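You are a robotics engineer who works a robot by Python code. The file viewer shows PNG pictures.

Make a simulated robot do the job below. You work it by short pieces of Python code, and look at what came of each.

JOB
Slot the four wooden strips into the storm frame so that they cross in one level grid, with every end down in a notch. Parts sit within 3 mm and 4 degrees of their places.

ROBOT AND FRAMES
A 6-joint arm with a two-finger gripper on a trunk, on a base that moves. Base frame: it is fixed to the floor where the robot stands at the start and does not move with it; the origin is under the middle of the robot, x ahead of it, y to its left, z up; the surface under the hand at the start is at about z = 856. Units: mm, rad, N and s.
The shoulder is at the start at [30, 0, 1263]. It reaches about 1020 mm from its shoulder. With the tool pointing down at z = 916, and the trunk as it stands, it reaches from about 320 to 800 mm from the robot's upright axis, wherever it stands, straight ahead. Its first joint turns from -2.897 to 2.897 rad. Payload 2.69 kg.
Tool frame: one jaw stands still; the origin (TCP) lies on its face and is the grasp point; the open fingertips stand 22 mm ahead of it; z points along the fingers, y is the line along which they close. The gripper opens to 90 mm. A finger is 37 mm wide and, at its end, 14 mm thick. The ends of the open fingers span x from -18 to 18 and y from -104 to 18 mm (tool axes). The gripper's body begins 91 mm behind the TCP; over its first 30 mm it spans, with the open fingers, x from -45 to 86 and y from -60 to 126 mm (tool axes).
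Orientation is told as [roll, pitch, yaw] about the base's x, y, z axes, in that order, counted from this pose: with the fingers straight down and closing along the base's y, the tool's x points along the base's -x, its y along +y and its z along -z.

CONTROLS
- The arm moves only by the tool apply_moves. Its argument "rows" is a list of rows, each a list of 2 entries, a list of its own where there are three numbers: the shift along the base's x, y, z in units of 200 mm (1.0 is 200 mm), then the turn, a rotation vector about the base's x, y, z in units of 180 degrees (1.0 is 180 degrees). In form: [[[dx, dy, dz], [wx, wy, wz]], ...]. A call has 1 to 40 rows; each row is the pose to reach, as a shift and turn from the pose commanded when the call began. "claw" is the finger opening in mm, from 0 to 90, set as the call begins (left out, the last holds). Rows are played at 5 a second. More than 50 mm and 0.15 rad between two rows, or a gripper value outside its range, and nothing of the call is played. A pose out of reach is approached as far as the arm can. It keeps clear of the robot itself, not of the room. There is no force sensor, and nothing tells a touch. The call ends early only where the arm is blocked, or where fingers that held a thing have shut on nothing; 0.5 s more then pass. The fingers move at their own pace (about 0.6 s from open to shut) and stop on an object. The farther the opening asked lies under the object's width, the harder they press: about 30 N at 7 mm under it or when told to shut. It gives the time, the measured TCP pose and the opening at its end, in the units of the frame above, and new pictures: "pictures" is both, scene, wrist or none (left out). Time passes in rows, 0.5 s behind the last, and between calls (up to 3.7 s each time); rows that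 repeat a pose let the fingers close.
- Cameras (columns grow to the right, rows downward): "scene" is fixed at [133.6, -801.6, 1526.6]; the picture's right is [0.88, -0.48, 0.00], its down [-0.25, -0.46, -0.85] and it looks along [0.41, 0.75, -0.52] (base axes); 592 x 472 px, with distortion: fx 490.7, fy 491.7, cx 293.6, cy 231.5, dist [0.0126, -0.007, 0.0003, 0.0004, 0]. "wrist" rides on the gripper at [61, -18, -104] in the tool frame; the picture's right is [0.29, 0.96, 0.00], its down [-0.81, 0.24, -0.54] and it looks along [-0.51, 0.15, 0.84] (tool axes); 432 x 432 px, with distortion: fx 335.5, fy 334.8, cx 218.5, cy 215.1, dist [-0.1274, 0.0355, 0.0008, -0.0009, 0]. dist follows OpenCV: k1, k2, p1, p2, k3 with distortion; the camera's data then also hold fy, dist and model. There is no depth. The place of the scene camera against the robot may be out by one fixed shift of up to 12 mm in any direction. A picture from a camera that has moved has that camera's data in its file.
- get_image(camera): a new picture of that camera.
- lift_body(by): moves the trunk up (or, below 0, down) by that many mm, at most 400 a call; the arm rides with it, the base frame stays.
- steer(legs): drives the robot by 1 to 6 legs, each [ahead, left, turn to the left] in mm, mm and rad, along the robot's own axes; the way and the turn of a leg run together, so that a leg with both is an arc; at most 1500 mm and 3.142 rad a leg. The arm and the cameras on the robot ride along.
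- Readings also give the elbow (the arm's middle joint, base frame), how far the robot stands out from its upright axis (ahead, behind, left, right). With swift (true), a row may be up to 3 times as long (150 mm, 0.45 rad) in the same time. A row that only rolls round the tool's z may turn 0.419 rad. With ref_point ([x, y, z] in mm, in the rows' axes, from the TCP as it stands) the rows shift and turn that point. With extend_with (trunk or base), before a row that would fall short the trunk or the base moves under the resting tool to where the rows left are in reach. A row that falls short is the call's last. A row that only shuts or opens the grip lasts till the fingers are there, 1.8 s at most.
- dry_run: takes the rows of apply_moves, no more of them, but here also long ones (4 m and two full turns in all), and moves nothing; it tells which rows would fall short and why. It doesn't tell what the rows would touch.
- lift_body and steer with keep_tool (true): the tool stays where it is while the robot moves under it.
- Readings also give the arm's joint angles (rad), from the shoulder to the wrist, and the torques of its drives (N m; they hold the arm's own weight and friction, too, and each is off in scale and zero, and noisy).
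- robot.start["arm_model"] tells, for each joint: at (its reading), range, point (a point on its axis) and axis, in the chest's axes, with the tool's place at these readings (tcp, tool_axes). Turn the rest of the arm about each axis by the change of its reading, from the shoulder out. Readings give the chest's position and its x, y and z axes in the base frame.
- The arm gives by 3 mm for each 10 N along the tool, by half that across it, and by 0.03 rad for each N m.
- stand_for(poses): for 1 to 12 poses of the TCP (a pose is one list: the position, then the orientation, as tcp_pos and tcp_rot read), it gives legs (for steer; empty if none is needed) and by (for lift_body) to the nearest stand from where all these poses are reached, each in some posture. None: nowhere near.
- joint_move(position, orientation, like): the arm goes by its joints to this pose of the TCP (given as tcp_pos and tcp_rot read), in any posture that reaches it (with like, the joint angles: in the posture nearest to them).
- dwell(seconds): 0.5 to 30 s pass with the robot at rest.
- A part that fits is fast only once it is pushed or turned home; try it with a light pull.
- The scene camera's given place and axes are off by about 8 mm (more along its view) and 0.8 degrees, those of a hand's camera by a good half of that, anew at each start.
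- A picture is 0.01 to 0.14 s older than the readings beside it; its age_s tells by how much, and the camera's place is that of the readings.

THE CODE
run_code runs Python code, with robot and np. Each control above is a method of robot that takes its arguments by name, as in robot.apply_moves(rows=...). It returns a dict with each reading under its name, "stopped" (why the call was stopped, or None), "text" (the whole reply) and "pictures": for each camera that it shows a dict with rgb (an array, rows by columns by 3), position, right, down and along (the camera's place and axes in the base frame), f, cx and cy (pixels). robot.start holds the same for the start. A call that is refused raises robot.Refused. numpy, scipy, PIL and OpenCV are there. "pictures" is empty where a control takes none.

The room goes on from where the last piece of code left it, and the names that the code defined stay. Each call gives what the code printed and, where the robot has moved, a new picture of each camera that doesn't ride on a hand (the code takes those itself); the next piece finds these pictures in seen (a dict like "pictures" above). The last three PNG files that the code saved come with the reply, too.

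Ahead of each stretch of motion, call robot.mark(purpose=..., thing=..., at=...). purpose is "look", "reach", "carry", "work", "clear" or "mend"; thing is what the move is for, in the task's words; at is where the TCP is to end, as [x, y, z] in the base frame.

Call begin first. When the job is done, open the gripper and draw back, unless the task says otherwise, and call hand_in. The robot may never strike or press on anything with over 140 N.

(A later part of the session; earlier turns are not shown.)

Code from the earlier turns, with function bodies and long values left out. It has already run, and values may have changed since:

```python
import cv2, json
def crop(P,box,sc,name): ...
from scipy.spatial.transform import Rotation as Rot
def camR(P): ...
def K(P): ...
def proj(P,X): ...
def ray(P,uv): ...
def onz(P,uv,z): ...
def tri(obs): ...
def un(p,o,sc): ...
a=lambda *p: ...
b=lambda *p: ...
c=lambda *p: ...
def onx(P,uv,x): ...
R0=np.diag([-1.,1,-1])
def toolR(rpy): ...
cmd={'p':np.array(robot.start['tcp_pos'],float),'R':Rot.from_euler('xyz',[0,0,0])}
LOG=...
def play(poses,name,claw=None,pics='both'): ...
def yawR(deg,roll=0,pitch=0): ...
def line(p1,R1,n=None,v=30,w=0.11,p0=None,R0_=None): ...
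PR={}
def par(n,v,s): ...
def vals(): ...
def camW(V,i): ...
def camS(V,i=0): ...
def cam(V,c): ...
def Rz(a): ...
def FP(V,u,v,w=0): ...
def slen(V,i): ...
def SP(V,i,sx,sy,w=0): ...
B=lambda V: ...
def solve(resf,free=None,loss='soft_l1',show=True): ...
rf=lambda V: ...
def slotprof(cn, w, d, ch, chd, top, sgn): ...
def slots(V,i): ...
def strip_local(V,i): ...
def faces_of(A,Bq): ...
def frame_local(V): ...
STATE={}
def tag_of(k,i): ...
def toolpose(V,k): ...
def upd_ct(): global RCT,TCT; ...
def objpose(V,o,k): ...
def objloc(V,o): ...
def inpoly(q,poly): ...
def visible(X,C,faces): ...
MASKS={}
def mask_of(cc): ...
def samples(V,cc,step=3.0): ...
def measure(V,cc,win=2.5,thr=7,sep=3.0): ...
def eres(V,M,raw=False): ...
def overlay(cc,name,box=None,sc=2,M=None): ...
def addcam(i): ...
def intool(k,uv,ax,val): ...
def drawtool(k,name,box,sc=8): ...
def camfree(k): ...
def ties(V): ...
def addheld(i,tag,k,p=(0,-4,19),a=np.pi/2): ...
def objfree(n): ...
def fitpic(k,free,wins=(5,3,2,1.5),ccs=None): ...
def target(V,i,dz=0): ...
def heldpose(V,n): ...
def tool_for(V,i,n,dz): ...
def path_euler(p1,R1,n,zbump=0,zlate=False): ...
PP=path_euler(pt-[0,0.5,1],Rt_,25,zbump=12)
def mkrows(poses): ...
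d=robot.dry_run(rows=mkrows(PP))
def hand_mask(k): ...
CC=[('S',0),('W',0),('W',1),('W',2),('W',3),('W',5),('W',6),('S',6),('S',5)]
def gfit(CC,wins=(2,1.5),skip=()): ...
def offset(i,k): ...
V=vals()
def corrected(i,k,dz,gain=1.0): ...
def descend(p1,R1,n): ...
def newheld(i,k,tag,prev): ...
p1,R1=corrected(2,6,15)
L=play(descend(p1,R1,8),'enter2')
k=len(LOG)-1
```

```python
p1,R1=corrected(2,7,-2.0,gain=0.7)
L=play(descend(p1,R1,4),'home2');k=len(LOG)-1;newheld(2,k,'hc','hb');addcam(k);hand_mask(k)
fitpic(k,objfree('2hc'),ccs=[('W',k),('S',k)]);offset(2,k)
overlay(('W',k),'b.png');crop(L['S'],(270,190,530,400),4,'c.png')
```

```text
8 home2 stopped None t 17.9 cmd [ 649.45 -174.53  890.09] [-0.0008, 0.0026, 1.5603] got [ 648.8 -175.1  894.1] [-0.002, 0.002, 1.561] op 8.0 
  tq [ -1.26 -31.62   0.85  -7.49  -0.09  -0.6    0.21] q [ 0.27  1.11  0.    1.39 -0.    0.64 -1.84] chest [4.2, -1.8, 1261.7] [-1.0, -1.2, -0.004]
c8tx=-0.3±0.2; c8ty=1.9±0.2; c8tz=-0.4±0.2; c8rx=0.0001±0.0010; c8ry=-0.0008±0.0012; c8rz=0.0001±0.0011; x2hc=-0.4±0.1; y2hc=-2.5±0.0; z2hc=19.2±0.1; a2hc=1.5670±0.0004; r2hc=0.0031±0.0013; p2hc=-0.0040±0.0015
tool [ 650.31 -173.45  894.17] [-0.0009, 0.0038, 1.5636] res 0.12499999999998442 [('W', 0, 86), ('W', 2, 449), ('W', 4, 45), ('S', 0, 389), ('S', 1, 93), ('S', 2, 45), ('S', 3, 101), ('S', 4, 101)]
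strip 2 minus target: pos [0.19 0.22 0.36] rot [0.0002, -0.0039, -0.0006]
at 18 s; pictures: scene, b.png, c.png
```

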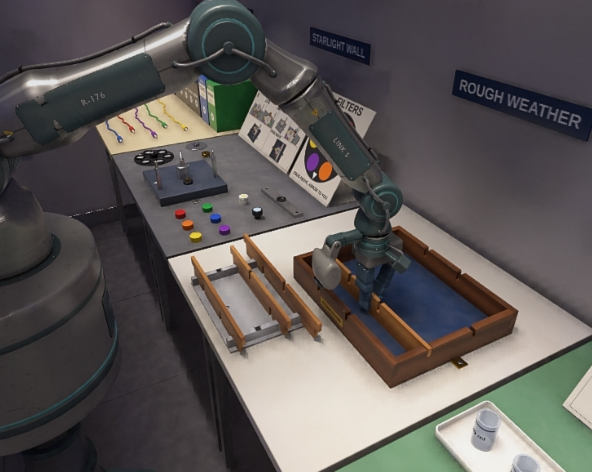

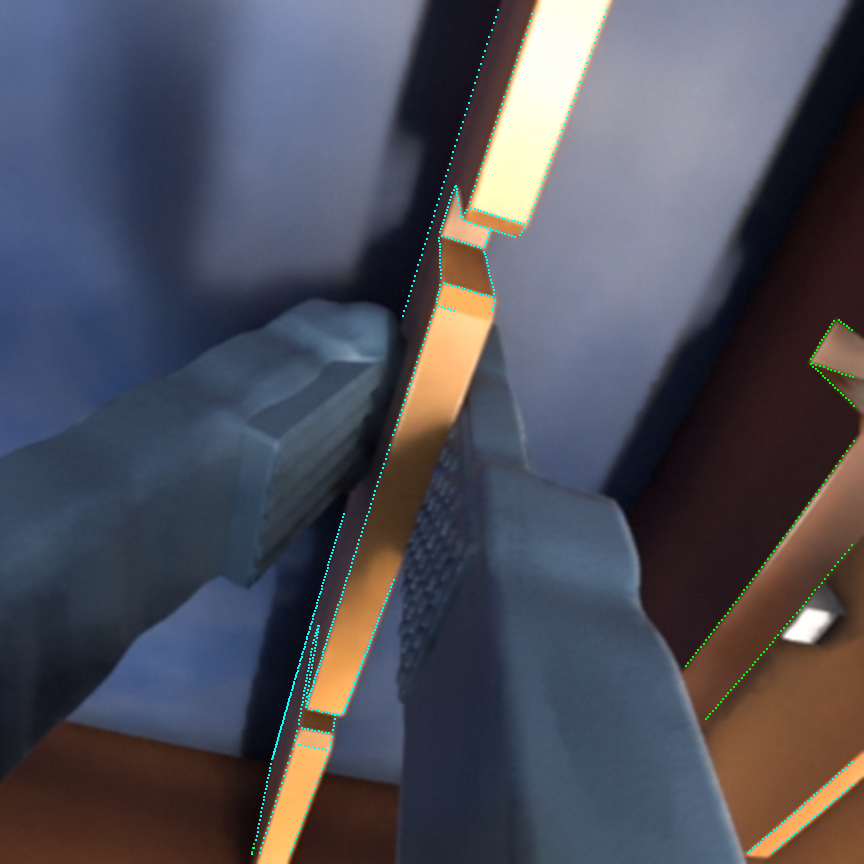

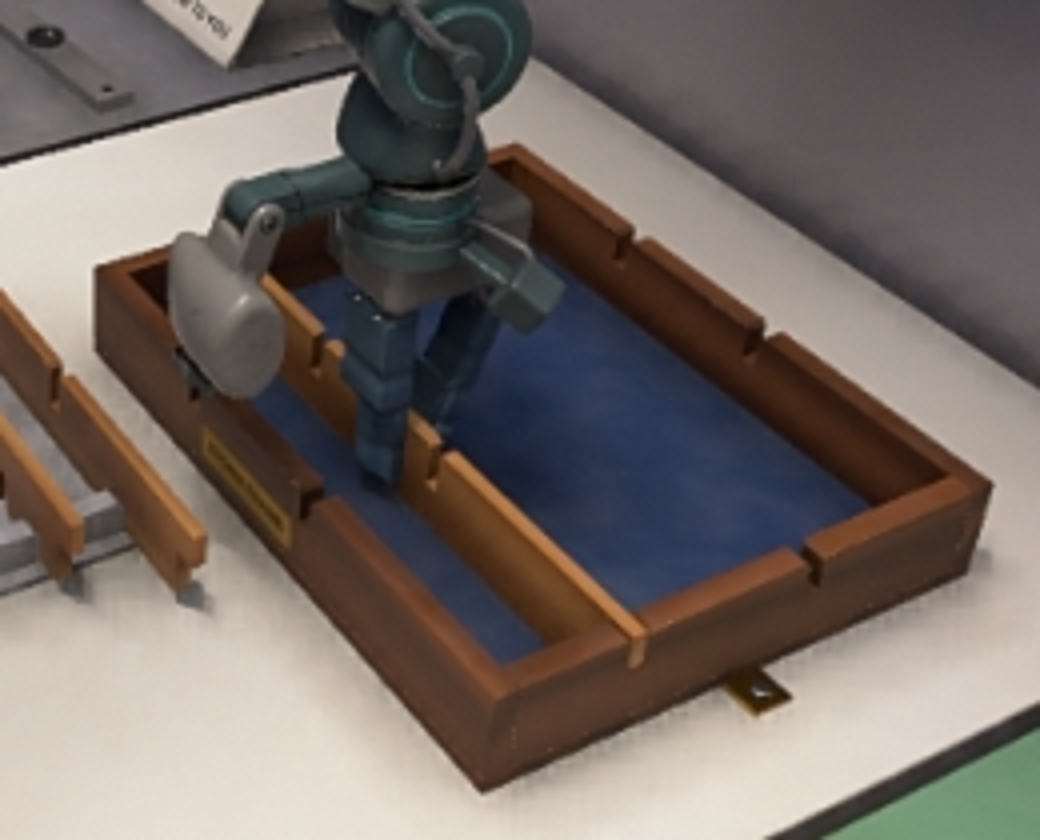

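```python
from scipy.interpolate import PchipInterpolator
BIAS=np.array([0.6,1.0,1.5])
def inframe(i):
    V=vals();p,R=target(V,i);n=f'{i}f'
    par('x'+n,p[0],2);par('y'+n,p[1],2);par('z'+n,p[2],4);par('a'+n,np.arctan2(R[1,0],R[0,0]),.01);par('r'+n,0,.03);par('p'+n,0,.01)
def release(name,up=62):
    ty=cmd['R'].apply([0,1,0]);p=cmd['p'];R=cmd['R'];Z=np.array([0,0,1.])
    return play([(p+Z*1.5,R),(p+Z*2,R),(p+Z*2,R),(p+Z*2.5+ty*1,R),(p+Z*6+ty*3.5,R),(p+Z*22+ty*4,R),(p+Z*45+ty*4,R),(p+Z*up+ty*4,R)],name,claw=20)
def grasp_pose(i,sgn,clear):
    V=vals();p=np.array([V[f'x{i}'],V[f'y{i}'],V[f'z{i}']]);R=Rot.from_euler('z',V[f'a{i}']+sgn*np.pi/2+0.001)
    return p+R.apply([0,2.5+clear,-19])-BIAS,R
def curve(pts,R1,n,rot=(0,1)):
    pts=np.array([cmd['p']]+list(pts),float);s=np.r_[0,np.cumsum(np.linalg.norm(np.diff(pts,axis=0),axis=1))];s/=s[-1]
    f=PchipInterpolator(s,pts);v=np.minimum(1,np.minimum(np.arange(1,n+1)/2.,np.arange(n,0,-1)/4.));q=np.cumsum(v)/v.sum()
    e0=cmd['R'].as_euler('xyz');e1=R1.as_euler('xyz')
    return [(f(t),Rot.from_euler('xyz',e0+(e1-e0)*np.clip((t-rot[0])/(rot[1]-rot[0]),0,1))) for t in q]
robot.mark(purpose='clear',thing='long wooden strip with both slots up',at=list(map(float,cmd['p']+[-4,0,62])))
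L=release('rel2');k=len(LOG)-1;inframe(2);STATE[k]={2:'f'};addcam(k);hand_mask(k)
fitpic(k,objfree('2f'),ccs=[('W',k),('S',k)]);dp,dr=offset(2,k);overlay(('W',k),'a.png')
if np.linalg.norm(dp)<2:
    pg,Rg=grasp_pose(3,1,2.5);pa,_=grasp_pose(3,1,5)
    robot.mark(purpose='reach',thing='short wooden strip with one slot up and one down',at=list(map(float,pg)))
    PP=curve([cmd['p']*.8+pa*.2+[0,0,32],cmd['p']*.2+pa*.8+[0,0,72],pa+[0,0,52],pa+[0,0,25],pg],Rg,14)
    d=robot.dry_run(rows=mkrows(PP));print(d['text']);print(np.array([p for p,_ in PP]))
    if 'every row' in d['text']:
        L=play(PP,'down3');k=len(LOG)-1;STATE[k]={2:'f'};fitpic(k,[])
        V=vals();tp,Rt=toolpose(V,k);p,R=objpose(V,3,k);print('strip in tool',Rt.T@(p-tp))
        overlay(('W',k),'b.png');crop(L['S'],(170,190,530,400),3,'c.png')
```

```text
9 rel2 stopped None t 20.0 cmd [ 645.45 -174.49  952.09] [-0.0008, 0.0026, 1.5603] got [ 645.1 -173.5  954.1] [-0.002, 0.002, 1.561] op 20.3 
  tq [ -0.83 -33.42   0.93  -8.44  -0.02   0.04   0.02] q [ 0.28  0.99  0.    1.45 -0.    0.7  -1.84] chest [5.1, 0.4, 1261.4] [-1.0, -1.2, -0.004]
c9tx=0.5±0.1; c9ty=-0.2±0.1; c9tz=-0.3±0.2; c9rx=0.0009±0.0006; c9ry=0.0001±0.0004; c9rz=-0.0012±0.0004; x2f=652.8±0.1; y2f=-174.0±0.1; z2f=913.2±0.2; a2f=3.1316±0.0007; r2f=0.0052±0.0019; p2f=0.0004±0.0012
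tool [ 646.65 -173.53  953.96] [0.001, 0.0017, 1.5632] res 0.12500000000000155 [('W', 0, 286), ('W', 1, 21), ('W', 2, 228), ('W', 3, 75), ('W', 4, 115), ('S', 0, 421), ('S', 1, 92), ('S', 2, 71), ('S', 3, 100), ('S', 4, 101)]
strip 2 minus target: pos [0.17 0.05 0.21] rot [-0.0005, -0.0052, 0.0004]
every row is in reach
[[ 636.55 -167.2   958.36]
 [ 618.47 -152.39  969.15]
 [ 599.73 -137.03  971.75]
 [ 579.99 -120.85  972.35]
 [ 559.72 -104.24  972.8 ]
 [ 539.47  -87.65  973.1 ]
 [ 519.83  -71.56  973.27]
 [ 501.35  -56.41  973.33]
 [ 481.41  -40.07  966.99]
 [ 464.19  -25.96  949.24]
 [ 461.81  -24.01  927.25]
 [ 462.02  -24.02  907.51]
 [ 463.4   -24.03  894.93]
 [ 464.31  -24.04  888.65]]
10 down3 stopped None t 23.9 cmd [464.31 -24.04 888.65] [0.0, 0.0, 1.5612] got [462.9 -24.7 890.4] [0.0, 0.002, 1.562] op 20.3 
  tq [ -0.8  -26.35   0.71  -3.47   0.01   0.02   0.01] q [ 0.06  0.87  0.    2.12 -0.02  0.14 -1.6 ] chest [3.8, -1.1, 1263.4] [-1.0, -1.2, -0.004]
c10tx=2.6±0.1; c10ty=0.6±0.1; c10tz=-0.0±0.1; c10rx=-0.0001±0.0007; c10ry=-0.0004±0.0006; c10rz=0.0007±0.0002
tool [466.29 -24.22 890.31] [0.0002, 0.0046, 1.5639] res 0.25404582038572443 [('W', 1, 63), ('W', 3, 322), ('W', 4, 254)]
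strip in tool [ -1.07  -3.61 -18.84]
at 24 s; pictures: scene, a.png, b.png, c.png
```

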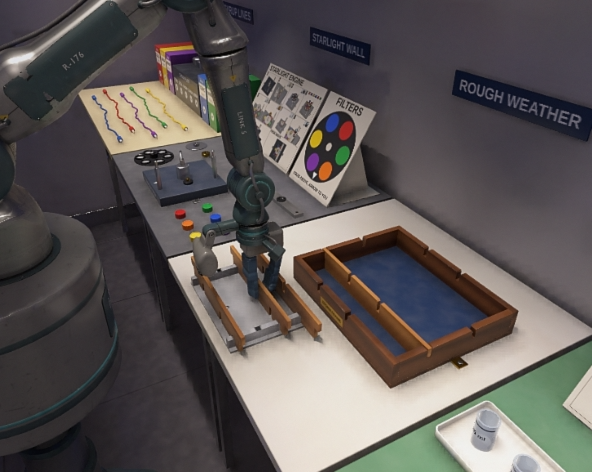

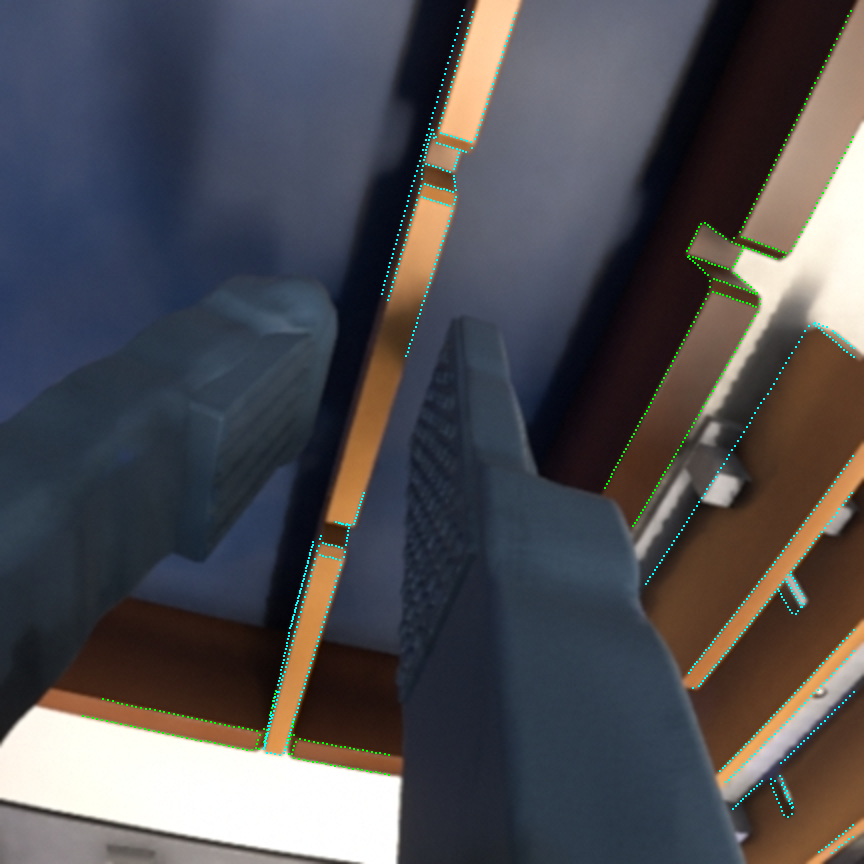

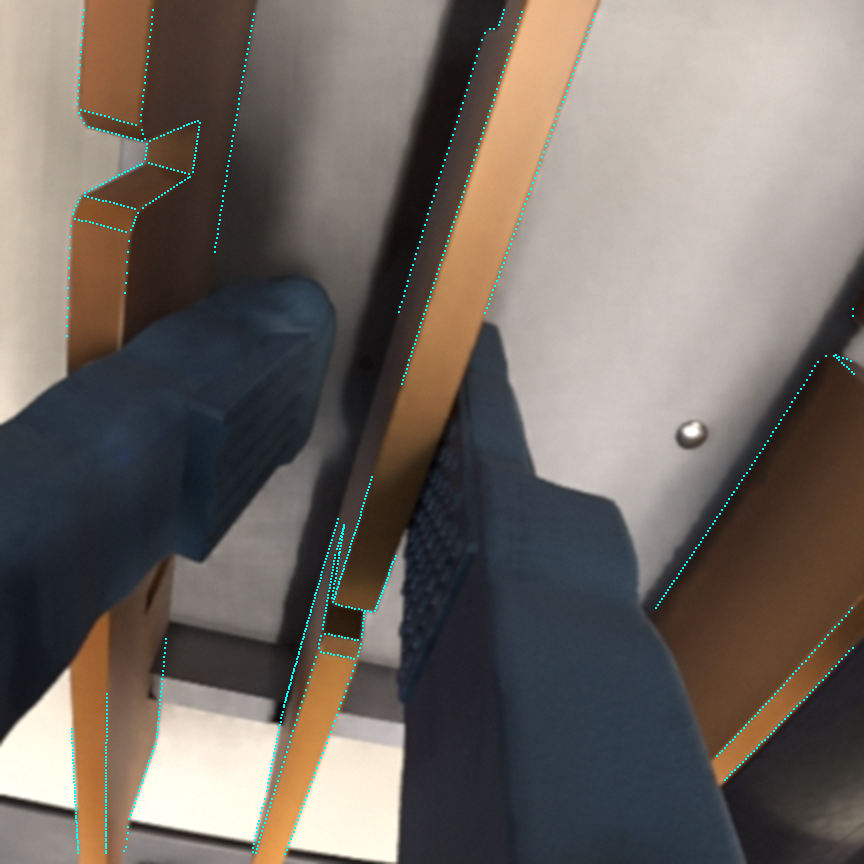

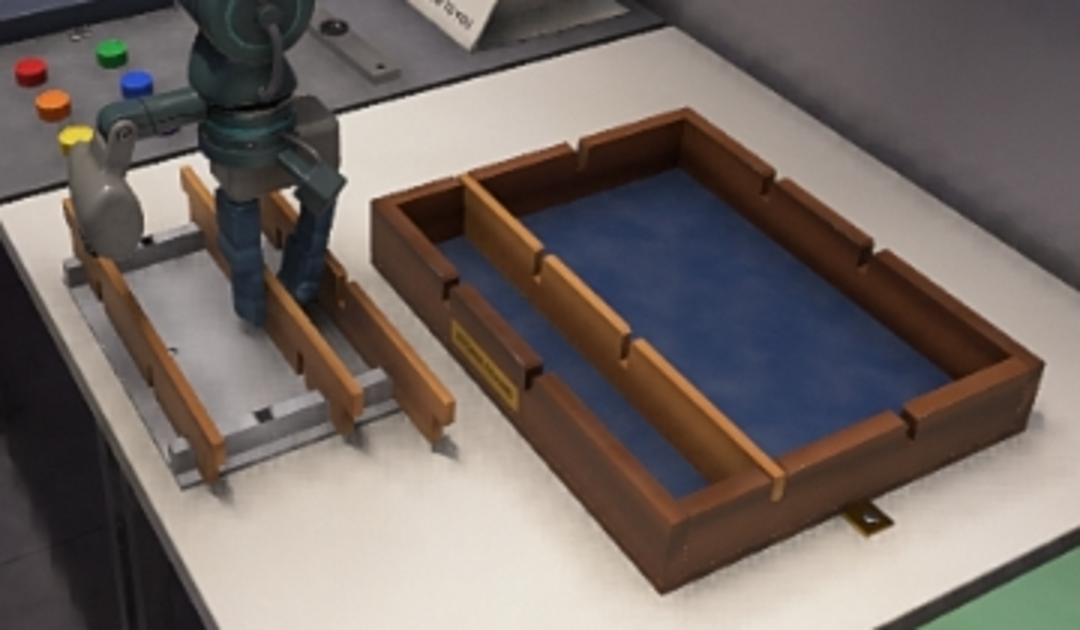

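```python
L=play([(cmd['p']+[0.8,0,0],cmd['R'])]*3,'grip3',claw=0);STATE[len(LOG)-1]={2:'f'}
def carry_path(i,n,up=72):
    V=vals();pt,Rt_=tool_for(V,i,f'{i}h',60);pt=pt-BIAS;p0=cmd['p'];Ra=cmd['R'];Z=np.array([0,0,1.])
    PP=[(p0+Z*h,Ra) for h in (8,26,50,up)]
    e0=Ra.as_euler('xyz');e1=Rt_.as_euler('xyz')-[0,0,0.002];p1=p0+Z*up
    v=np.minimum(1,np.minimum(np.arange(1,n+1)/2.,np.arange(n,0,-1)/3.));s=np.cumsum(v)/v.sum()
    for q in s: PP.append((p1+(pt-p1)*q+Z*20*max(0,np.sin(np.pi*q))**.5,Rot.from_euler('xyz',e0+(e1-e0)*q)))
    return PP
addheld(3,'h',0,p=(1.0,-2.5,19),a=-np.pi/2-0.003)
if 5<L['op']<10:
    PP=carry_path(3,14);d=robot.dry_run(rows=mkrows(PP));print(d['text'],PP[-1][0],PP[-1][1].as_euler('xyz'))
    if 'every row' in d['text']:
        robot.mark(purpose='carry',thing='short wooden strip with one slot up and one down',at=list(map(float,PP[-1][0]-[0,0,60])))
        L=play(PP,'hover3');k=len(LOG)-1;STATE[k]={2:'f',3:'h'};addcam(k);hand_mask(k)
        fitpic(k,objfree('3h'),wins=(6,4,2,1.5),ccs=[('W',k),('S',k)]);offset(3,k)
        overlay(('W',k),'b.png');overlay(('S',k),'c.png',(270,190,530,400),4)
```

```text
11 grip3 stopped None t 25.1 cmd [465.11 -24.04 888.65] [0.0, 0.0, 1.5612] got [464.4 -24.3 889.8] [0.0, 0.002, 1.562] op 8.0 
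  tq [ -1.06 -27.89   0.88  -3.02   0.01  -0.2    0.04] q [ 0.06  0.87  0.    2.12 -0.01  0.15 -1.6 ] chest [3.9, -1.1, 1263.4] [-1.0, -1.2, -0.004]
every row is in reach [ 722.11 -104.53  952.49] [ 0.    0.   -0.01]
12 hover3 stopped None t 29.3 cmd [ 722.11 -104.53  952.49] [0.0, 0.0, -0.0093] got [ 720.8 -104.3  954.3] [0.004, -0.001, -0.007] op 8.0 
  tq [ -1.31 -36.35   0.92  -9.97   0.    -0.03   0.02] q [ 0.15  1.11  0.    1.16  0.01  0.86 -0.15] chest [5.4, -1.5, 1260.9] [-1.0, -1.2, -0.004]
c12tx=-0.7±0.2; c12ty=-1.1±0.1; c12tz=0.3±0.2; c12rx=0.0003±0.0008; c12ry=0.0008±0.0009; c12rz=0.0006±0.0005; x3h=1.3±0.1; y3h=-2.4±0.0; z3h=18.8±0.1; a3h=-1.5735±0.0004; r3h=-0.0045±0.0014; p3h=0.0035±0.0024
tool [ 720.8  -105.89  953.74] [0.0061, 0.0002, -0.0037] res 0.12499999999997152 [('W', 0, 169), ('W', 2, 52), ('W', 3, 290), ('S', 0, 518), ('S', 1, 93), ('S', 2, 62), ('S', 3, 50), ('S', 4, 99)]
strip 3 minus target: pos [-1.59 -2.36 59.57] rot [0.0016, -0.0033, 0.0039]
at 29 s; pictures: scene, b.png, c.png
```

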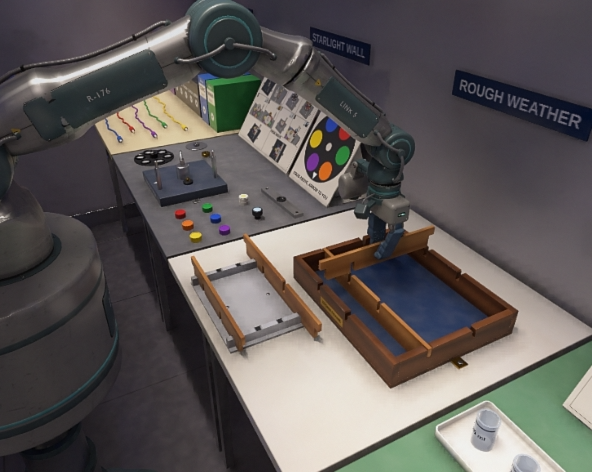

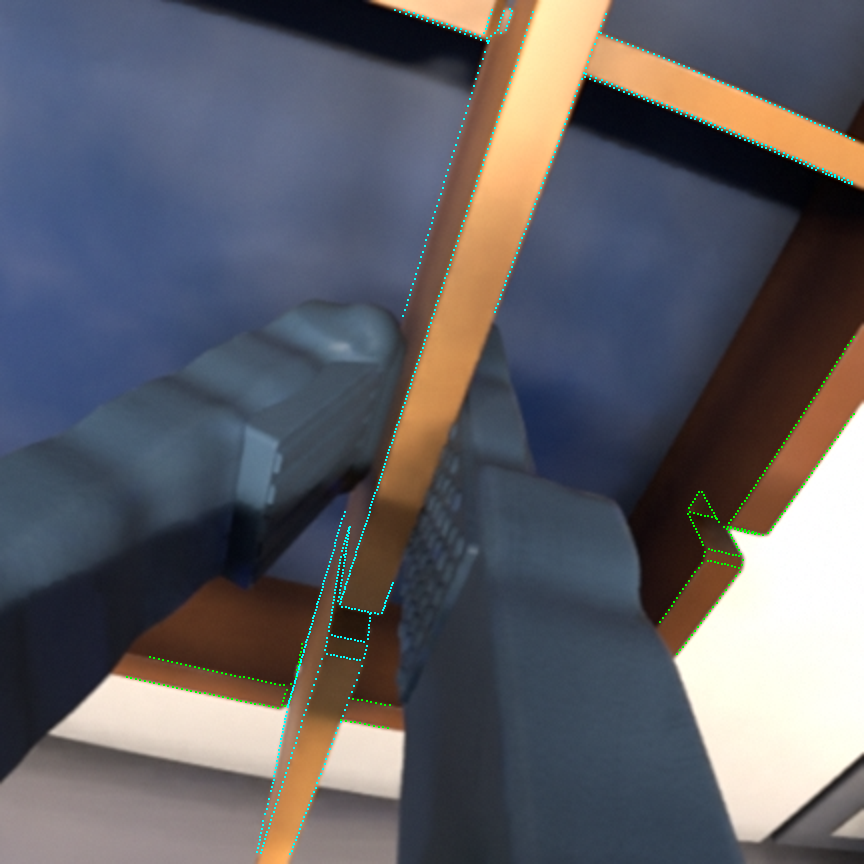

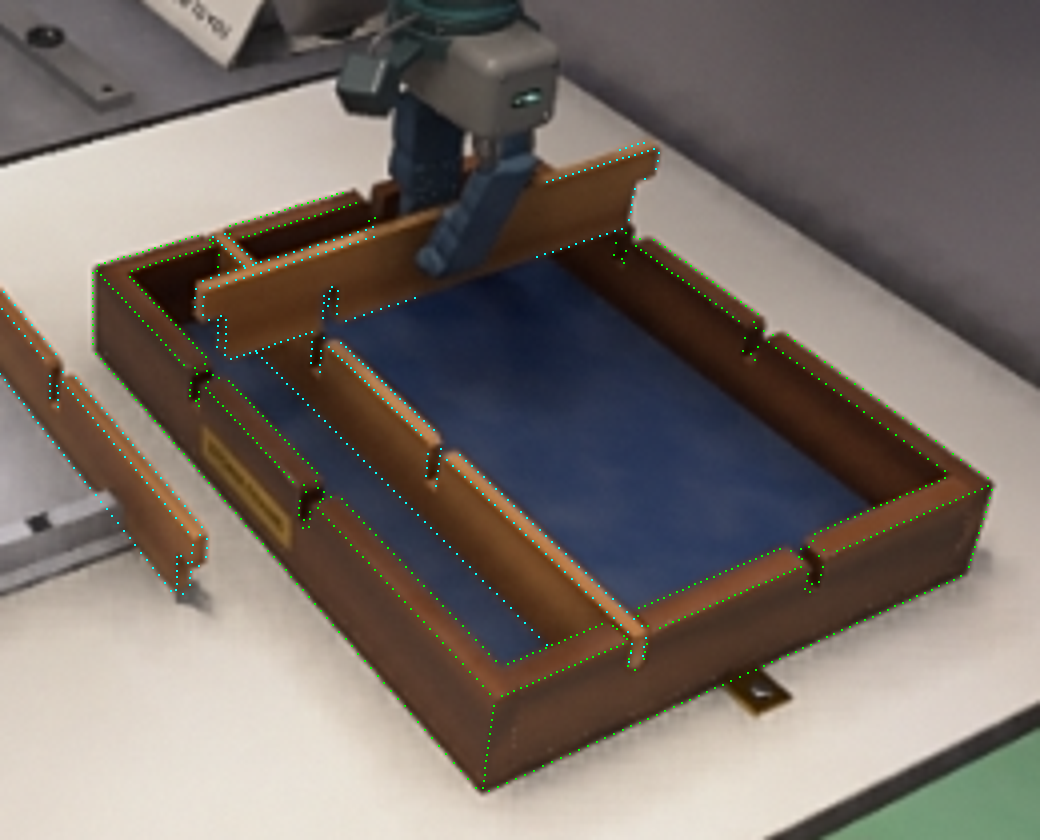

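```python
def refresh(k):
    w=robot.get_image(camera='wrist')['pictures']['wrist'];s=robot.get_image(camera='scene')['pictures']['scene']
    print('cam moved',w['position']-LOG[k]['W']['position'],np.round(Rot.from_matrix(camR(w).T@camR(LOG[k]['W'])).as_rotvec(),4).tolist())
    LOG[k]['W']=w;LOG[k]['S']=s
refresh(12)
fitpic(12,objfree('3h'),wins=(6,4,2,1.5),ccs=[('W',12),('S',12)]);offset(3,12)
CC=[('S',0),('W',0),('W',1),('W',2),('W',3),('W',5),('W',6),('S',6),('W',9),('W',10),('W',12),('S',12)]
gfit(CC,wins=(1.5,));offset(3,12);offset(2,12)
```

```text
cam moved [0. 0. 0.] [0.0, 0.0, 0.0]
c12tx=-0.6±0.2; c12ty=-1.1±0.1; c12tz=0.3±0.2; c12rx=0.0002±0.0008; c12ry=0.0006±0.0009; c12rz=0.0008±0.0006; x3h=1.3±0.1; y3h=-2.4±0.0; z3h=18.9±0.1; a3h=-1.5734±0.0004; r3h=-0.0053±0.0014; p3h=0.0034±0.0024
tool [ 720.83 -105.87  953.69] [0.0061, 0.0001, -0.0035] res 0.12499999999993125 [('W', 0, 165), ('W', 2, 51), ('W', 3, 276), ('S', 0, 517), ('S', 1, 92), ('S', 2, 65), ('S', 3, 50), ('S', 4, 99)]
strip 3 minus target: pos [-1.6  -2.33 59.56] rot [0.0008, -0.0033, 0.0042]
wtx=1.3±0.3; wrx=-0.0041±0.0006; stx=6.1±1.8; srx=0.0027±0.0005; wty=0.8±0.3; wry=0.0053±0.0006; sty=-3.3±1.6; sry=-0.0014±0.0006; wtz=0.3±1.7; wrz=-0.0065±0.0021; stz=13.4±2.0; srz=0.0061±0.0021; Fx=574.4±0.3; Fy=10.9±0.3; Fz=912.8±1.7; Fa=-0.0074±0.0020; Lx=300.9±0.6; Ly=368.9±0.7; Ft=13.8±0.0; Tz=854.1±1.7; nx1=79.9±0.2; nx2=185.7±0.3; ny1=115.5±0.2; ny2=221.3±0.4; nw=9.2±0.1; nd=20.5±0.1; ch=2.3±0.0; chd=2.7±0.1; th=7.8±0.0; H=49.6±0.1; eh=19.3±0.2; el=14.2±0.2; sd=25.6±0.1; sw=8.9±0.0; eg=0.7±0.1; x1=373.4±0.4; y1=-22.1±0.4; z1=908.9±1.7; a1=-0.0081±0.0021; r1=-0.0028±0.0011; p1=0.0001±0.0004; x2=421.4±0.3; y2=-22.5±0.4; z2=908.9±1.7; a2=-0.0072±0.0021; r2=0.0016±0.0012; p2=-0.0000±0.0004; x3=469.2±0.3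; y3=-23.3±0.3; z3=908.9±1.7; a3=-0.0075±0.0021; r3=-0.0038±0.0009; p3=-0.0001±0.0004; x4=517.0±0.3; y4=-23.4±0.3; z4=908.9±1.7; a4=-0.0076±0.0021; r4=-0.0047±0.0009; p4=0.0001±0.0004; sch=2.4±0.0; schd=2.6±0.0; c0tx=0.2±0.3; c0rx=0.0004±0.0009; c0ty=0.7±0.4; c0ry=0.0006±0.0008; c0tz=-0.4±0.4; c0rz=-0.0001±0.0006; c1tx=-0.3±0.3; c1rx=0.0001±0.0007; c1ty=-0.2±0.4; c1ry=0.0005±0.0007; c1tz=0.4±0.3; c1rz=-0.0008±0.0006; c2tx=0.2±0.4; c2rx=-0.0007±0.0008; c2ty=0.4±0.4; c2ry=-0.0001±0.0008; c2tz=1.1±0.3; c2rz=-0.0003±0.0006; c3tx=0.8±0.4; c3rx=0.0014±0.0007; c3ty=-0.9±0.4; c3ry=0.0000±0.0007; c3tz=-0.2±0.3; c3rz=-0.0002±0.0006; x2h=-0.4±0.3; y2h=-3.3±0.3; z2h=19.2±1.7; a2h=1.5716±0.0021; r2h=-0.0002±0.0011; p2h=-0.0017±0.0012; c5tx=-1.0±0.4; c5rx=-0.0008±0.0010; c5ty=0.1±0.4; c5ry=0.0009±0.0009; c5tz=0.2±0.3; c5rz=0.0010±0.0006; c6tx=-0.7±0.4; c6rx=0.0003±0.0008; c6ty=-0.3±0.4; c6ry=0.0009±0.0007; c6tz=-0.5±0.3; c6rz=0.0007±0.0006; x2f=653.2±0.4; y2f=-174.0±0.4; z2f=913.0±1.7; a2f=3.1348±0.0021; r2f=0.0039±0.0018; p2f=0.0004±0.0012; c9tx=0.0±0.4; c9rx=0.0004±0.0008; c9ty=-0.2±0.4; c9ry=-0.0000±0.0007; c9tz=-0.4±0.3; c9rz=-0.0010±0.0006; c10tx=1.1±0.5; c10rx=0.0001±0.0009; c10ty=0.4±0.5; c10ry=-0.0001±0.0009; c10tz=-0.3±0.3; c10rz=0.0007±0.0006; x3h=1.3±0.3; y3h=-3.2±0.3; z3h=19.0±1.7; a3h=-1.5703±0.0021; r3h=-0.0050±0.0015; p3h=0.0033±0.0025; c12tx=-0.4±0.5; c12rx=0.0003±0.0010; c12ty=0.1±0.5; c12ry=0.0003±0.0010; c12tz=0.1±0.3; c12rz=0.0004±0.0008
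[(('S', 0), 0.12), (('W', 0), 0.13), (('W', 1), 0.13), (('W', 2), 0.13), (('W', 3), 0.21), (('W', 5), 0.13), (('W', 6), 0.23), (('S', 6), 0.11), (('W', 9), 0.22), (('W', 10), 0.22), (('W', 12), 0.12), (('S', 12), 0.11)]
strip 3 minus target: pos [-1.61 -2.35 59.7 ] rot [0.0011, -0.0035, 0.004]
strip 2 minus target: pos [0.24 0.09 0.18] rot [-0.0004, -0.0039, 0.0006]
at 29 s; pictures: none, as the robot has not moved
```

```python
def descend2(p1,R1):
    z0=cmd['p'][2]
    return [(np.array([p1[0],p1[1],z0+(p1[2]-z0)*q]),R1) for q in (.06,.14,.26,.40,.55,.70,.85,1)]
p1,R1=corrected(3,12,15,gain=0.85)
L=play(descend2(p1,R1),'enter3');k=len(LOG)-1;newheld(3,k,'hb','h');addcam(k);hand_mask(k)
fitpic(k,objfree('3hb'),ccs=[('W',k),('S',k)]);offset(3,k)
overlay(('W',k),'b.png');crop(L['S'],(270,190,530,400),4,'c.png')
```

```text
13 enter3 stopped None t 31.4 cmd [ 723.43 -102.55  907.79] [-0.001, 0.003, -0.0127] got [ 722.  -103.   908.3] [-0.003, 0.004, -0.012] op 8.0 
  tq [ -0.65 -37.15   0.95  -9.12   0.17  -0.17   0.13] q [ 0.15  1.2   0.    1.11 -0.    0.83 -0.13] chest [5.6, -1.6, 1260.9] [-1.0, -1.2, -0.004]
c13tx=-0.3±0.1; c13ty=-0.0±0.1; c13tz=1.0±0.2; c13rx=0.0008±0.0006; c13ry=0.0000±0.0008; c13rz=0.0005±0.0004; x3hb=4.3±0.7; y3hb=-14.3±0.1; z3hb=29.0±0.4; a3hb=1.5624±0.0013; r3hb=-0.0081±0.0039; p3hb=-0.0105±0.0048
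tool [ 723.22 -102.37  909.2 ] [-0.0002, 0.0066, -0.0104] res 0.12499999999995949 [('W', 0, 166), ('W', 2, 103), ('W', 3, 19), ('S', 0, 490), ('S', 1, 92), ('S', 2, 66), ('S', 3, 22), ('S', 4, 97)]
strip 3 minus target: pos [  3.52 -11.    25.35] rot [-0.0062, -0.0122, 3.1301]
at 31 s; pictures: scene, b.png, c.png
```

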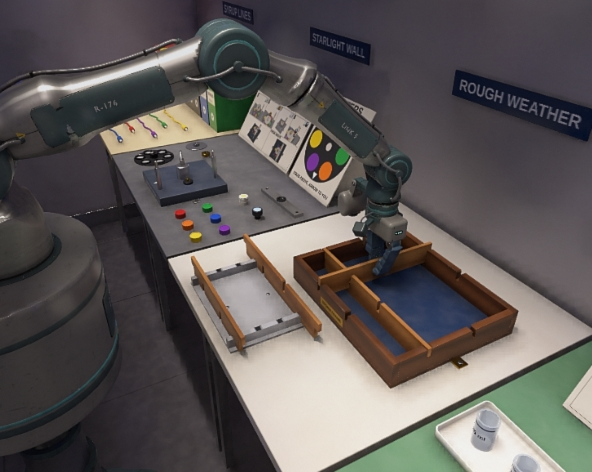

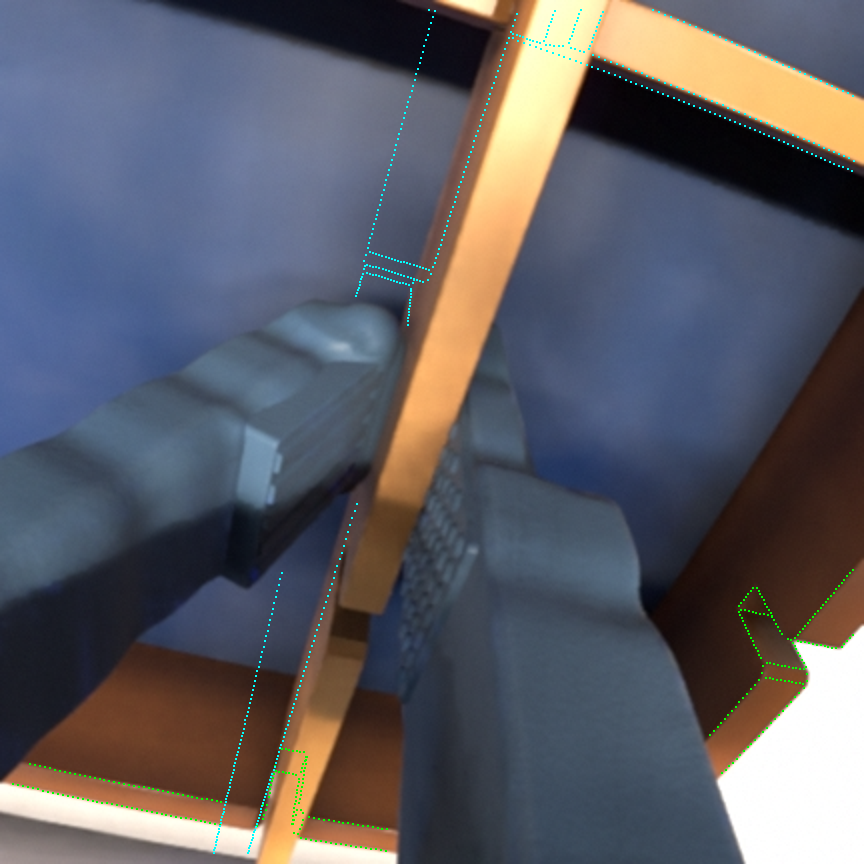

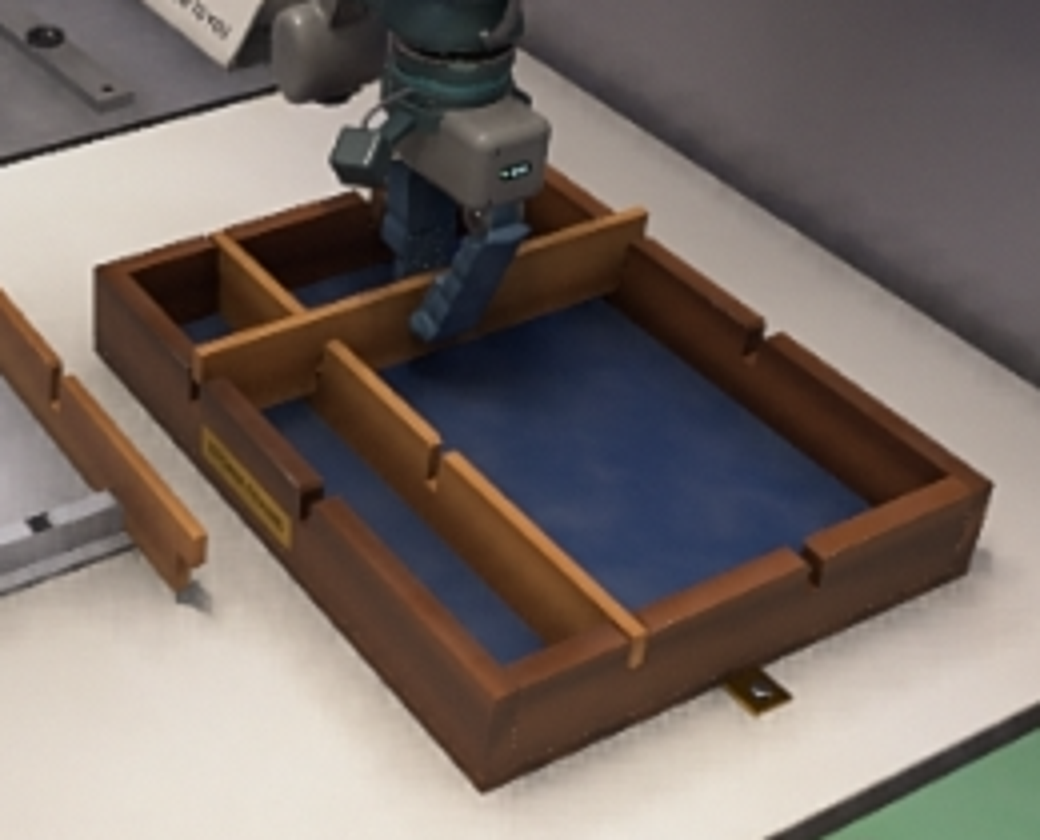

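```python
def newheld(i,k,tag,prev):
    addheld(i,tag,k)
    for q in 'xyzarp':PR[f'{q}{i}{tag}'][0]=PR[f'{q}{i}{tag}'][1]=PR[f'{q}{i}{prev}'][0]
    STATE[k]=dict(STATE[k-1]);STATE[k][i]=tag
k=13;newheld(3,k,'hb','h');fitpic(k,objfree('3hb'),ccs=[('W',k),('S',k)]);dp,dr=offset(3,k)
if abs(dp[2]-15)<1.2 and np.abs(dp[:2]).max()<1.3:
    p1,R1=corrected(3,k,-2.0,gain=0.6)
    L=play(descend(p1,R1,4),'home3');k=len(LOG)-1;newheld(3,k,'hc','hb');addcam(k);hand_mask(k)
    fitpic(k,objfree('3hc'),ccs=[('W',k),('S',k)]);offset(3,k)
overlay(('W',k),'b.png');crop(L['S'],(270,190,530,400),4,'c.png')
```

```text
c13tx=-0.3±0.1; c13ty=0.1±0.1; c13tz=1.0±0.1; c13rx=0.0006±0.0007; c13ry=-0.0000±0.0008; c13rz=0.0004±0.0005; x3hb=0.9±0.3; y3hb=-3.2±0.1; z3hb=19.4±0.3; a3hb=-1.5688±0.0005; r3hb=-0.0049±0.0014; p3hb=0.0020±0.0028
tool [ 723.23 -102.28  909.18] [-0.0004, 0.0066, -0.0105] res 0.1249999999999724 [('W', 0, 171), ('W', 2, 104), ('W', 3, 299), ('S', 0, 488), ('S', 1, 92), ('S', 2, 66), ('S', 3, 32), ('S', 4, 97)]
strip 3 minus target: pos [ 0.2   0.16 15.79] rot [-0.0053, 0.0047, -0.0011]
14 home3 stopped None t 32.4 cmd [ 723.36 -102.58  890.02] [0.0022, 0.0002, -0.012] got [ 722.6 -102.4  892.4] [0.004, 0.002, -0.013] op 8.0 
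  tq [ -1.41 -33.83   0.91  -8.27   0.01  -0.75   0.05] q [ 0.15  1.23  0.    1.09  0.01  0.82 -0.14] chest [5.1, -0.6, 1262.4] [-1.0, -1.2, -0.004]
c14tx=-0.8±0.1; c14ty=0.7±0.1; c14tz=0.6±0.1; c14rx=0.0024±0.0006; c14ry=0.0017±0.0008; c14rz=0.0004±0.0004; x3hc=0.4±0.2; y3hc=-3.3±0.0; z3hc=19.7±0.1; a3hc=-1.5694±0.0006; r3hc=-0.0038±0.0015; p3hc=0.0042±0.0035
tool [ 723.58 -102.55  893.84] [0.0074, 0.0033, -0.0113] res 0.12499999999997535 [('W', 0, 109), ('W', 2, 103), ('W', 3, 294), ('S', 0, 491), ('S', 1, 92), ('S', 2, 71), ('S', 3, 4), ('S', 4, 97)]
strip 3 minus target: pos [ 0.02 -0.3   0.76] rot [0.0036, -0.001, -0.0025]
at 32 s; pictures: scene, b.png, c.png
```

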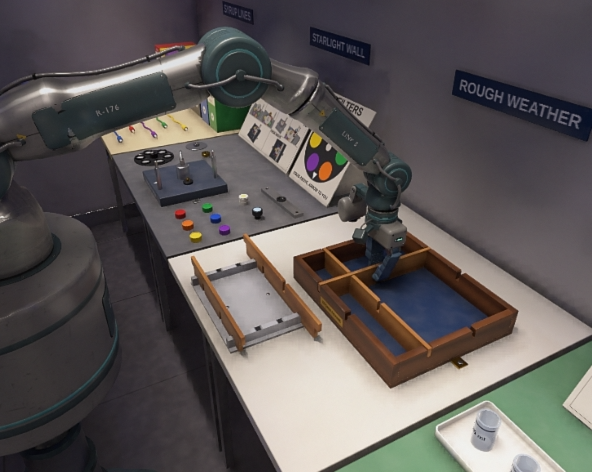

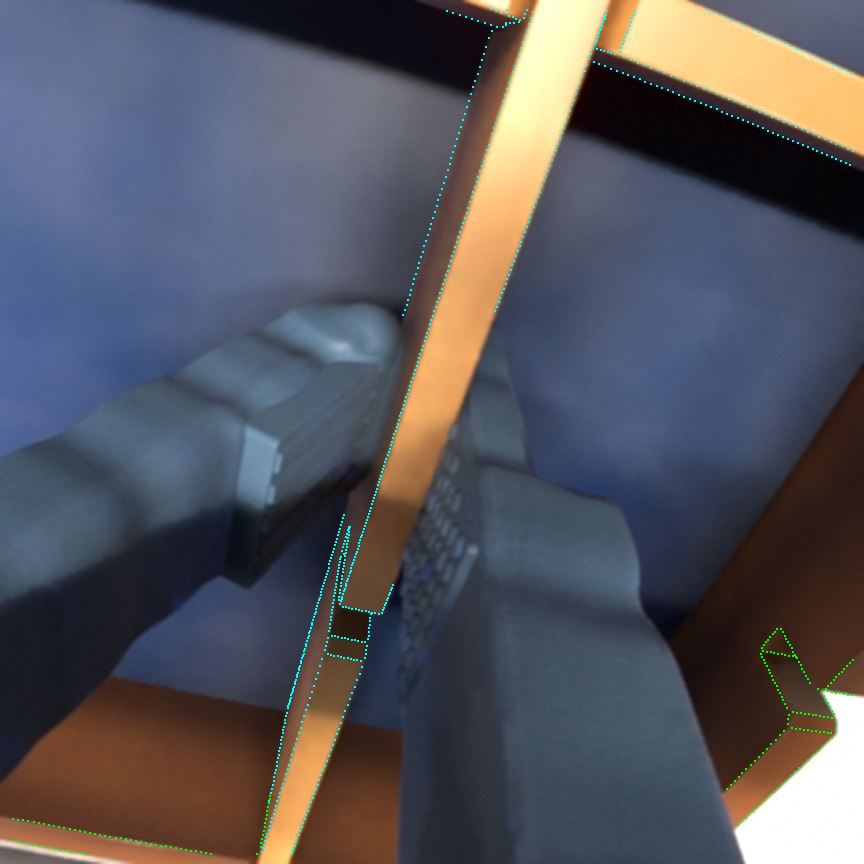

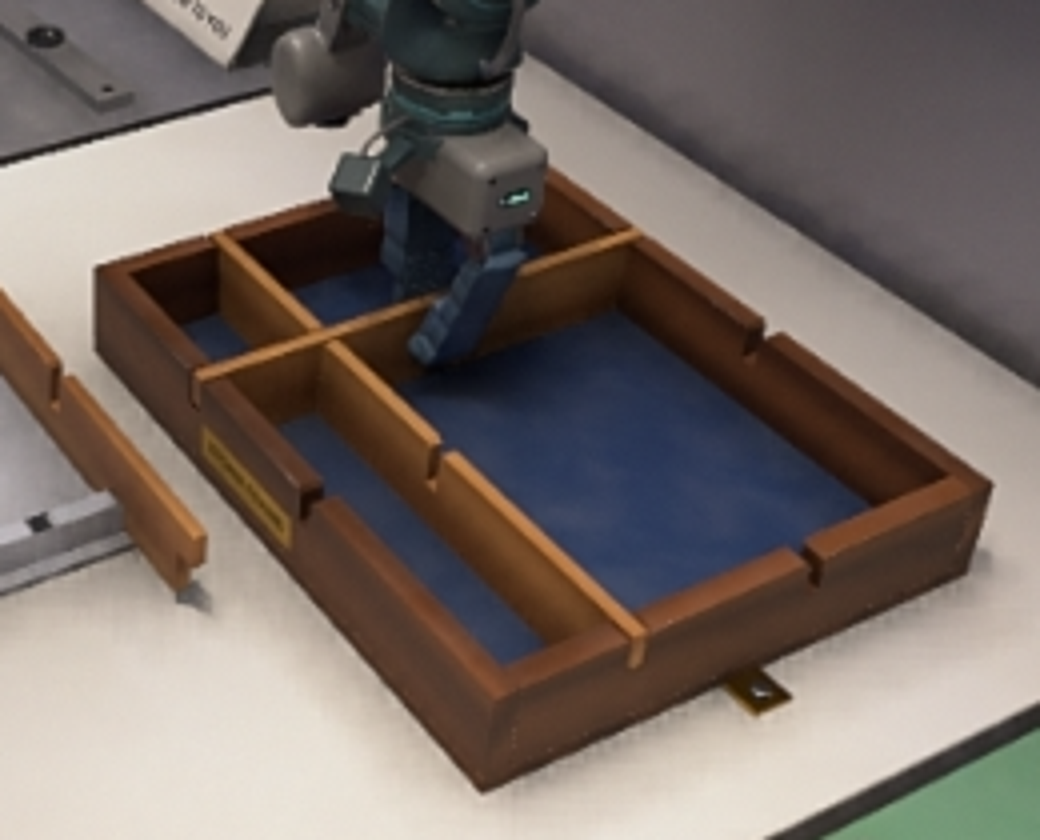

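```python
V=vals()
for k in (2,3,5,6,9,10,12,13):
    tp,Rt=toolpose(V,k);print(k,tp-LOG[k]['cp'],np.round(Rot.from_matrix(Rt@R0).as_euler('xyz'),4).tolist())
BIAS=np.array([0.2,0.6,1.4])
def grasp_pose(i,sgn,clear):
    V=vals();p=np.array([V[f'x{i}'],V[f'y{i}'],V[f'z{i}']]);R=Rot.from_euler('z',V[f'a{i}']+sgn*np.pi/2-0.002)
    return p+R.apply([0,3.3+clear,-19])-BIAS,R
robot.mark(purpose='clear',thing='short wooden strip with one slot up and one down',at=list(map(float,cmd['p']+[0,4,62])))
L=release('rel3');k=len(LOG)-1;inframe(3);STATE[k]={2:'f',3:'f'};addcam(k);hand_mask(k)
fitpic(k,objfree('3f'),ccs=[('W',k),('S',k)]);dp,dr=offset(3,k);overlay(('W',k),'a.png')
addheld(4,'h',0,p=(0,-3.3,19),a=np.pi/2)
print('place reach:',robot.dry_run(rows=mkrows([tool_for(vals(),4,'4h',80),tool_for(vals(),4,'4h',-6)]))['text'])
if np.linalg.norm(dp)<2:
    pg,Rg=grasp_pose(4,-1,2.0);pa,_=grasp_pose(4,-1,5)
    robot.mark(purpose='reach',thing='long wooden strip with one slot up and one down',at=list(map(float,pg)))
    PP=curve([cmd['p']*.8+pa*.2+[0,0,32],cmd['p']*.2+pa*.8+[0,0,72],pa+[0,0,55],pa+[0,0,25],pg],Rg,18,rot=(0,.78))
    d=robot.dry_run(rows=mkrows(PP));print(d['text']);print(np.array([np.r_[p,R.as_euler('xyz')[2]] for p,R in PP]))
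    if 'every row' in d['text']:
        L=play(PP,'down4');k=len(LOG)-1;STATE[k]={2:'f',3:'f'};fitpic(k,[])
        V=vals();tp,Rt=toolpose(V,k);p,R=objpose(V,4,k);print('strip in tool',Rt.T@(p-tp))
        overlay(('W',k),'b.png');crop(L['S'],(170,190,530,400),3,'c.png')
```

```text
2 [-0.27  1.1   1.3 ] [-0.0052, -0.0016, -1.5689]
3 [0.53 0.47 1.15] [-0.0016, 0.0021, -1.583]
5 [0.53 0.89 1.72] [-0.0013, 0.0018, -1.5827]
6 [0.6  0.36 1.45] [0.0011, -0.0023, 1.5643]
9 [0.72 0.87 1.82] [0.0009, 0.0022, 1.5634]
10 [ 0.47 -0.43  1.36] [0.0005, 0.0044, 1.564]
12 [-1.03 -0.2   1.05] [0.0062, -0.0003, -0.0039]
13 [-0.2   0.26  1.39] [-0.0004, 0.0066, -0.0105]
15 rel3 stopped None t 35.2 cmd [723.41 -98.58 952.02] [0.0022, 0.0002, -0.012] got [722.7 -97.6 952.6] [0.004, 0.004, -0.013] op 20.3 
  tq [ -1.87 -37.25   0.92  -9.57   0.1   -0.17   0.09] q [ 0.14  1.12  0.    1.15  0.01  0.87 -0.14] chest [6.4, -0.8, 1261.7] [-1.0, -1.2, -0.004]
c15tx=-1.0±0.2; c15ty=0.8±0.1; c15tz=-0.8±0.2; c15rx=-0.0000±0.0009; c15ry=-0.0004±0.0010; c15rz=0.0011±0.0005; x3f=723.7±1.7; y3f=-105.9±0.1; z3f=914.0±0.6; a3f=-1.5770±0.0011; r3f=-0.0059±0.0028; p3f=-0.0026±0.0055
tool [722.65 -97.52 953.35] [0.0056, 0.0062, -0.011] res 0.12290030651523232 [('W', 0, 182), ('W', 2, 54), ('W', 3, 122), ('S', 0, 537), ('S', 1, 93), ('S', 2, 72), ('S', 3, 4), ('S', 4, 97)]
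strip 3 minus target: pos [-0.32 -0.21  1.21] rot [-0.0059, 0.0026, 0.0011]
place reach: every row is in reach
every row is in reach
[[716.12 -95.84 956.79  -0.07]
 [701.33 -90.29 965.93  -0.2 ]
 [686.15 -84.58 971.13  -0.33]
 [670.3  -78.63 971.79  -0.45]
 [653.73 -72.4  972.24  -0.58]
 [636.73 -66.02 972.59  -0.7 ]
 [619.62 -59.59 972.86  -0.83]
 [602.72 -53.24 973.05  -0.95]
 [586.32 -47.08 973.17  -1.08]
 [570.75 -41.23 973.22  -1.21]
 [555.02 -35.32 971.33  -1.33]
 [537.6  -28.78 961.74  -1.46]
 [526.14 -24.47 948.29  -1.58]
 [525.11 -24.09 933.28  -1.58]
 [525.11 -24.09 914.65  -1.58]
 [524.24 -24.08 901.56  -1.58]
 [522.87 -24.07 892.86  -1.58]
 [522.11 -24.06 888.52  -1.58]]
16 down4 stopped None t 39.6 cmd [522.11 -24.06 888.52] [0.0, 0.0, -1.5804] got [520.1 -23.  888.8] [-0.003, 0.001, -1.578] op 20.3 
  tq [ -1.37 -29.56   1.19  -4.78   0.01  -0.14   0.13] q [ 0.05  0.92  0.    1.95 -0.    0.28  1.53] chest [3.8, 0.2, 1261.3] [-1.0, -1.2, -0.004]
c16tx=-0.6±0.1; c16ty=0.5±0.1; c16tz=0.1±0.1; c16rx=0.0007±0.0009; c16ry=-0.0030±0.0006; c16rz=0.0013±0.0003
tool [521.1 -22.8 890. ] [0.003, 0.0007, -1.5787] res 0.1570731584898798 [('W', 0, 144), ('W', 2, 39), ('W', 3, 3), ('W', 4, 319)]
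strip in tool [ -0.63  -4.03 -18.93]
at 40 s; pictures: scene, a.png, b.png, c.png
```

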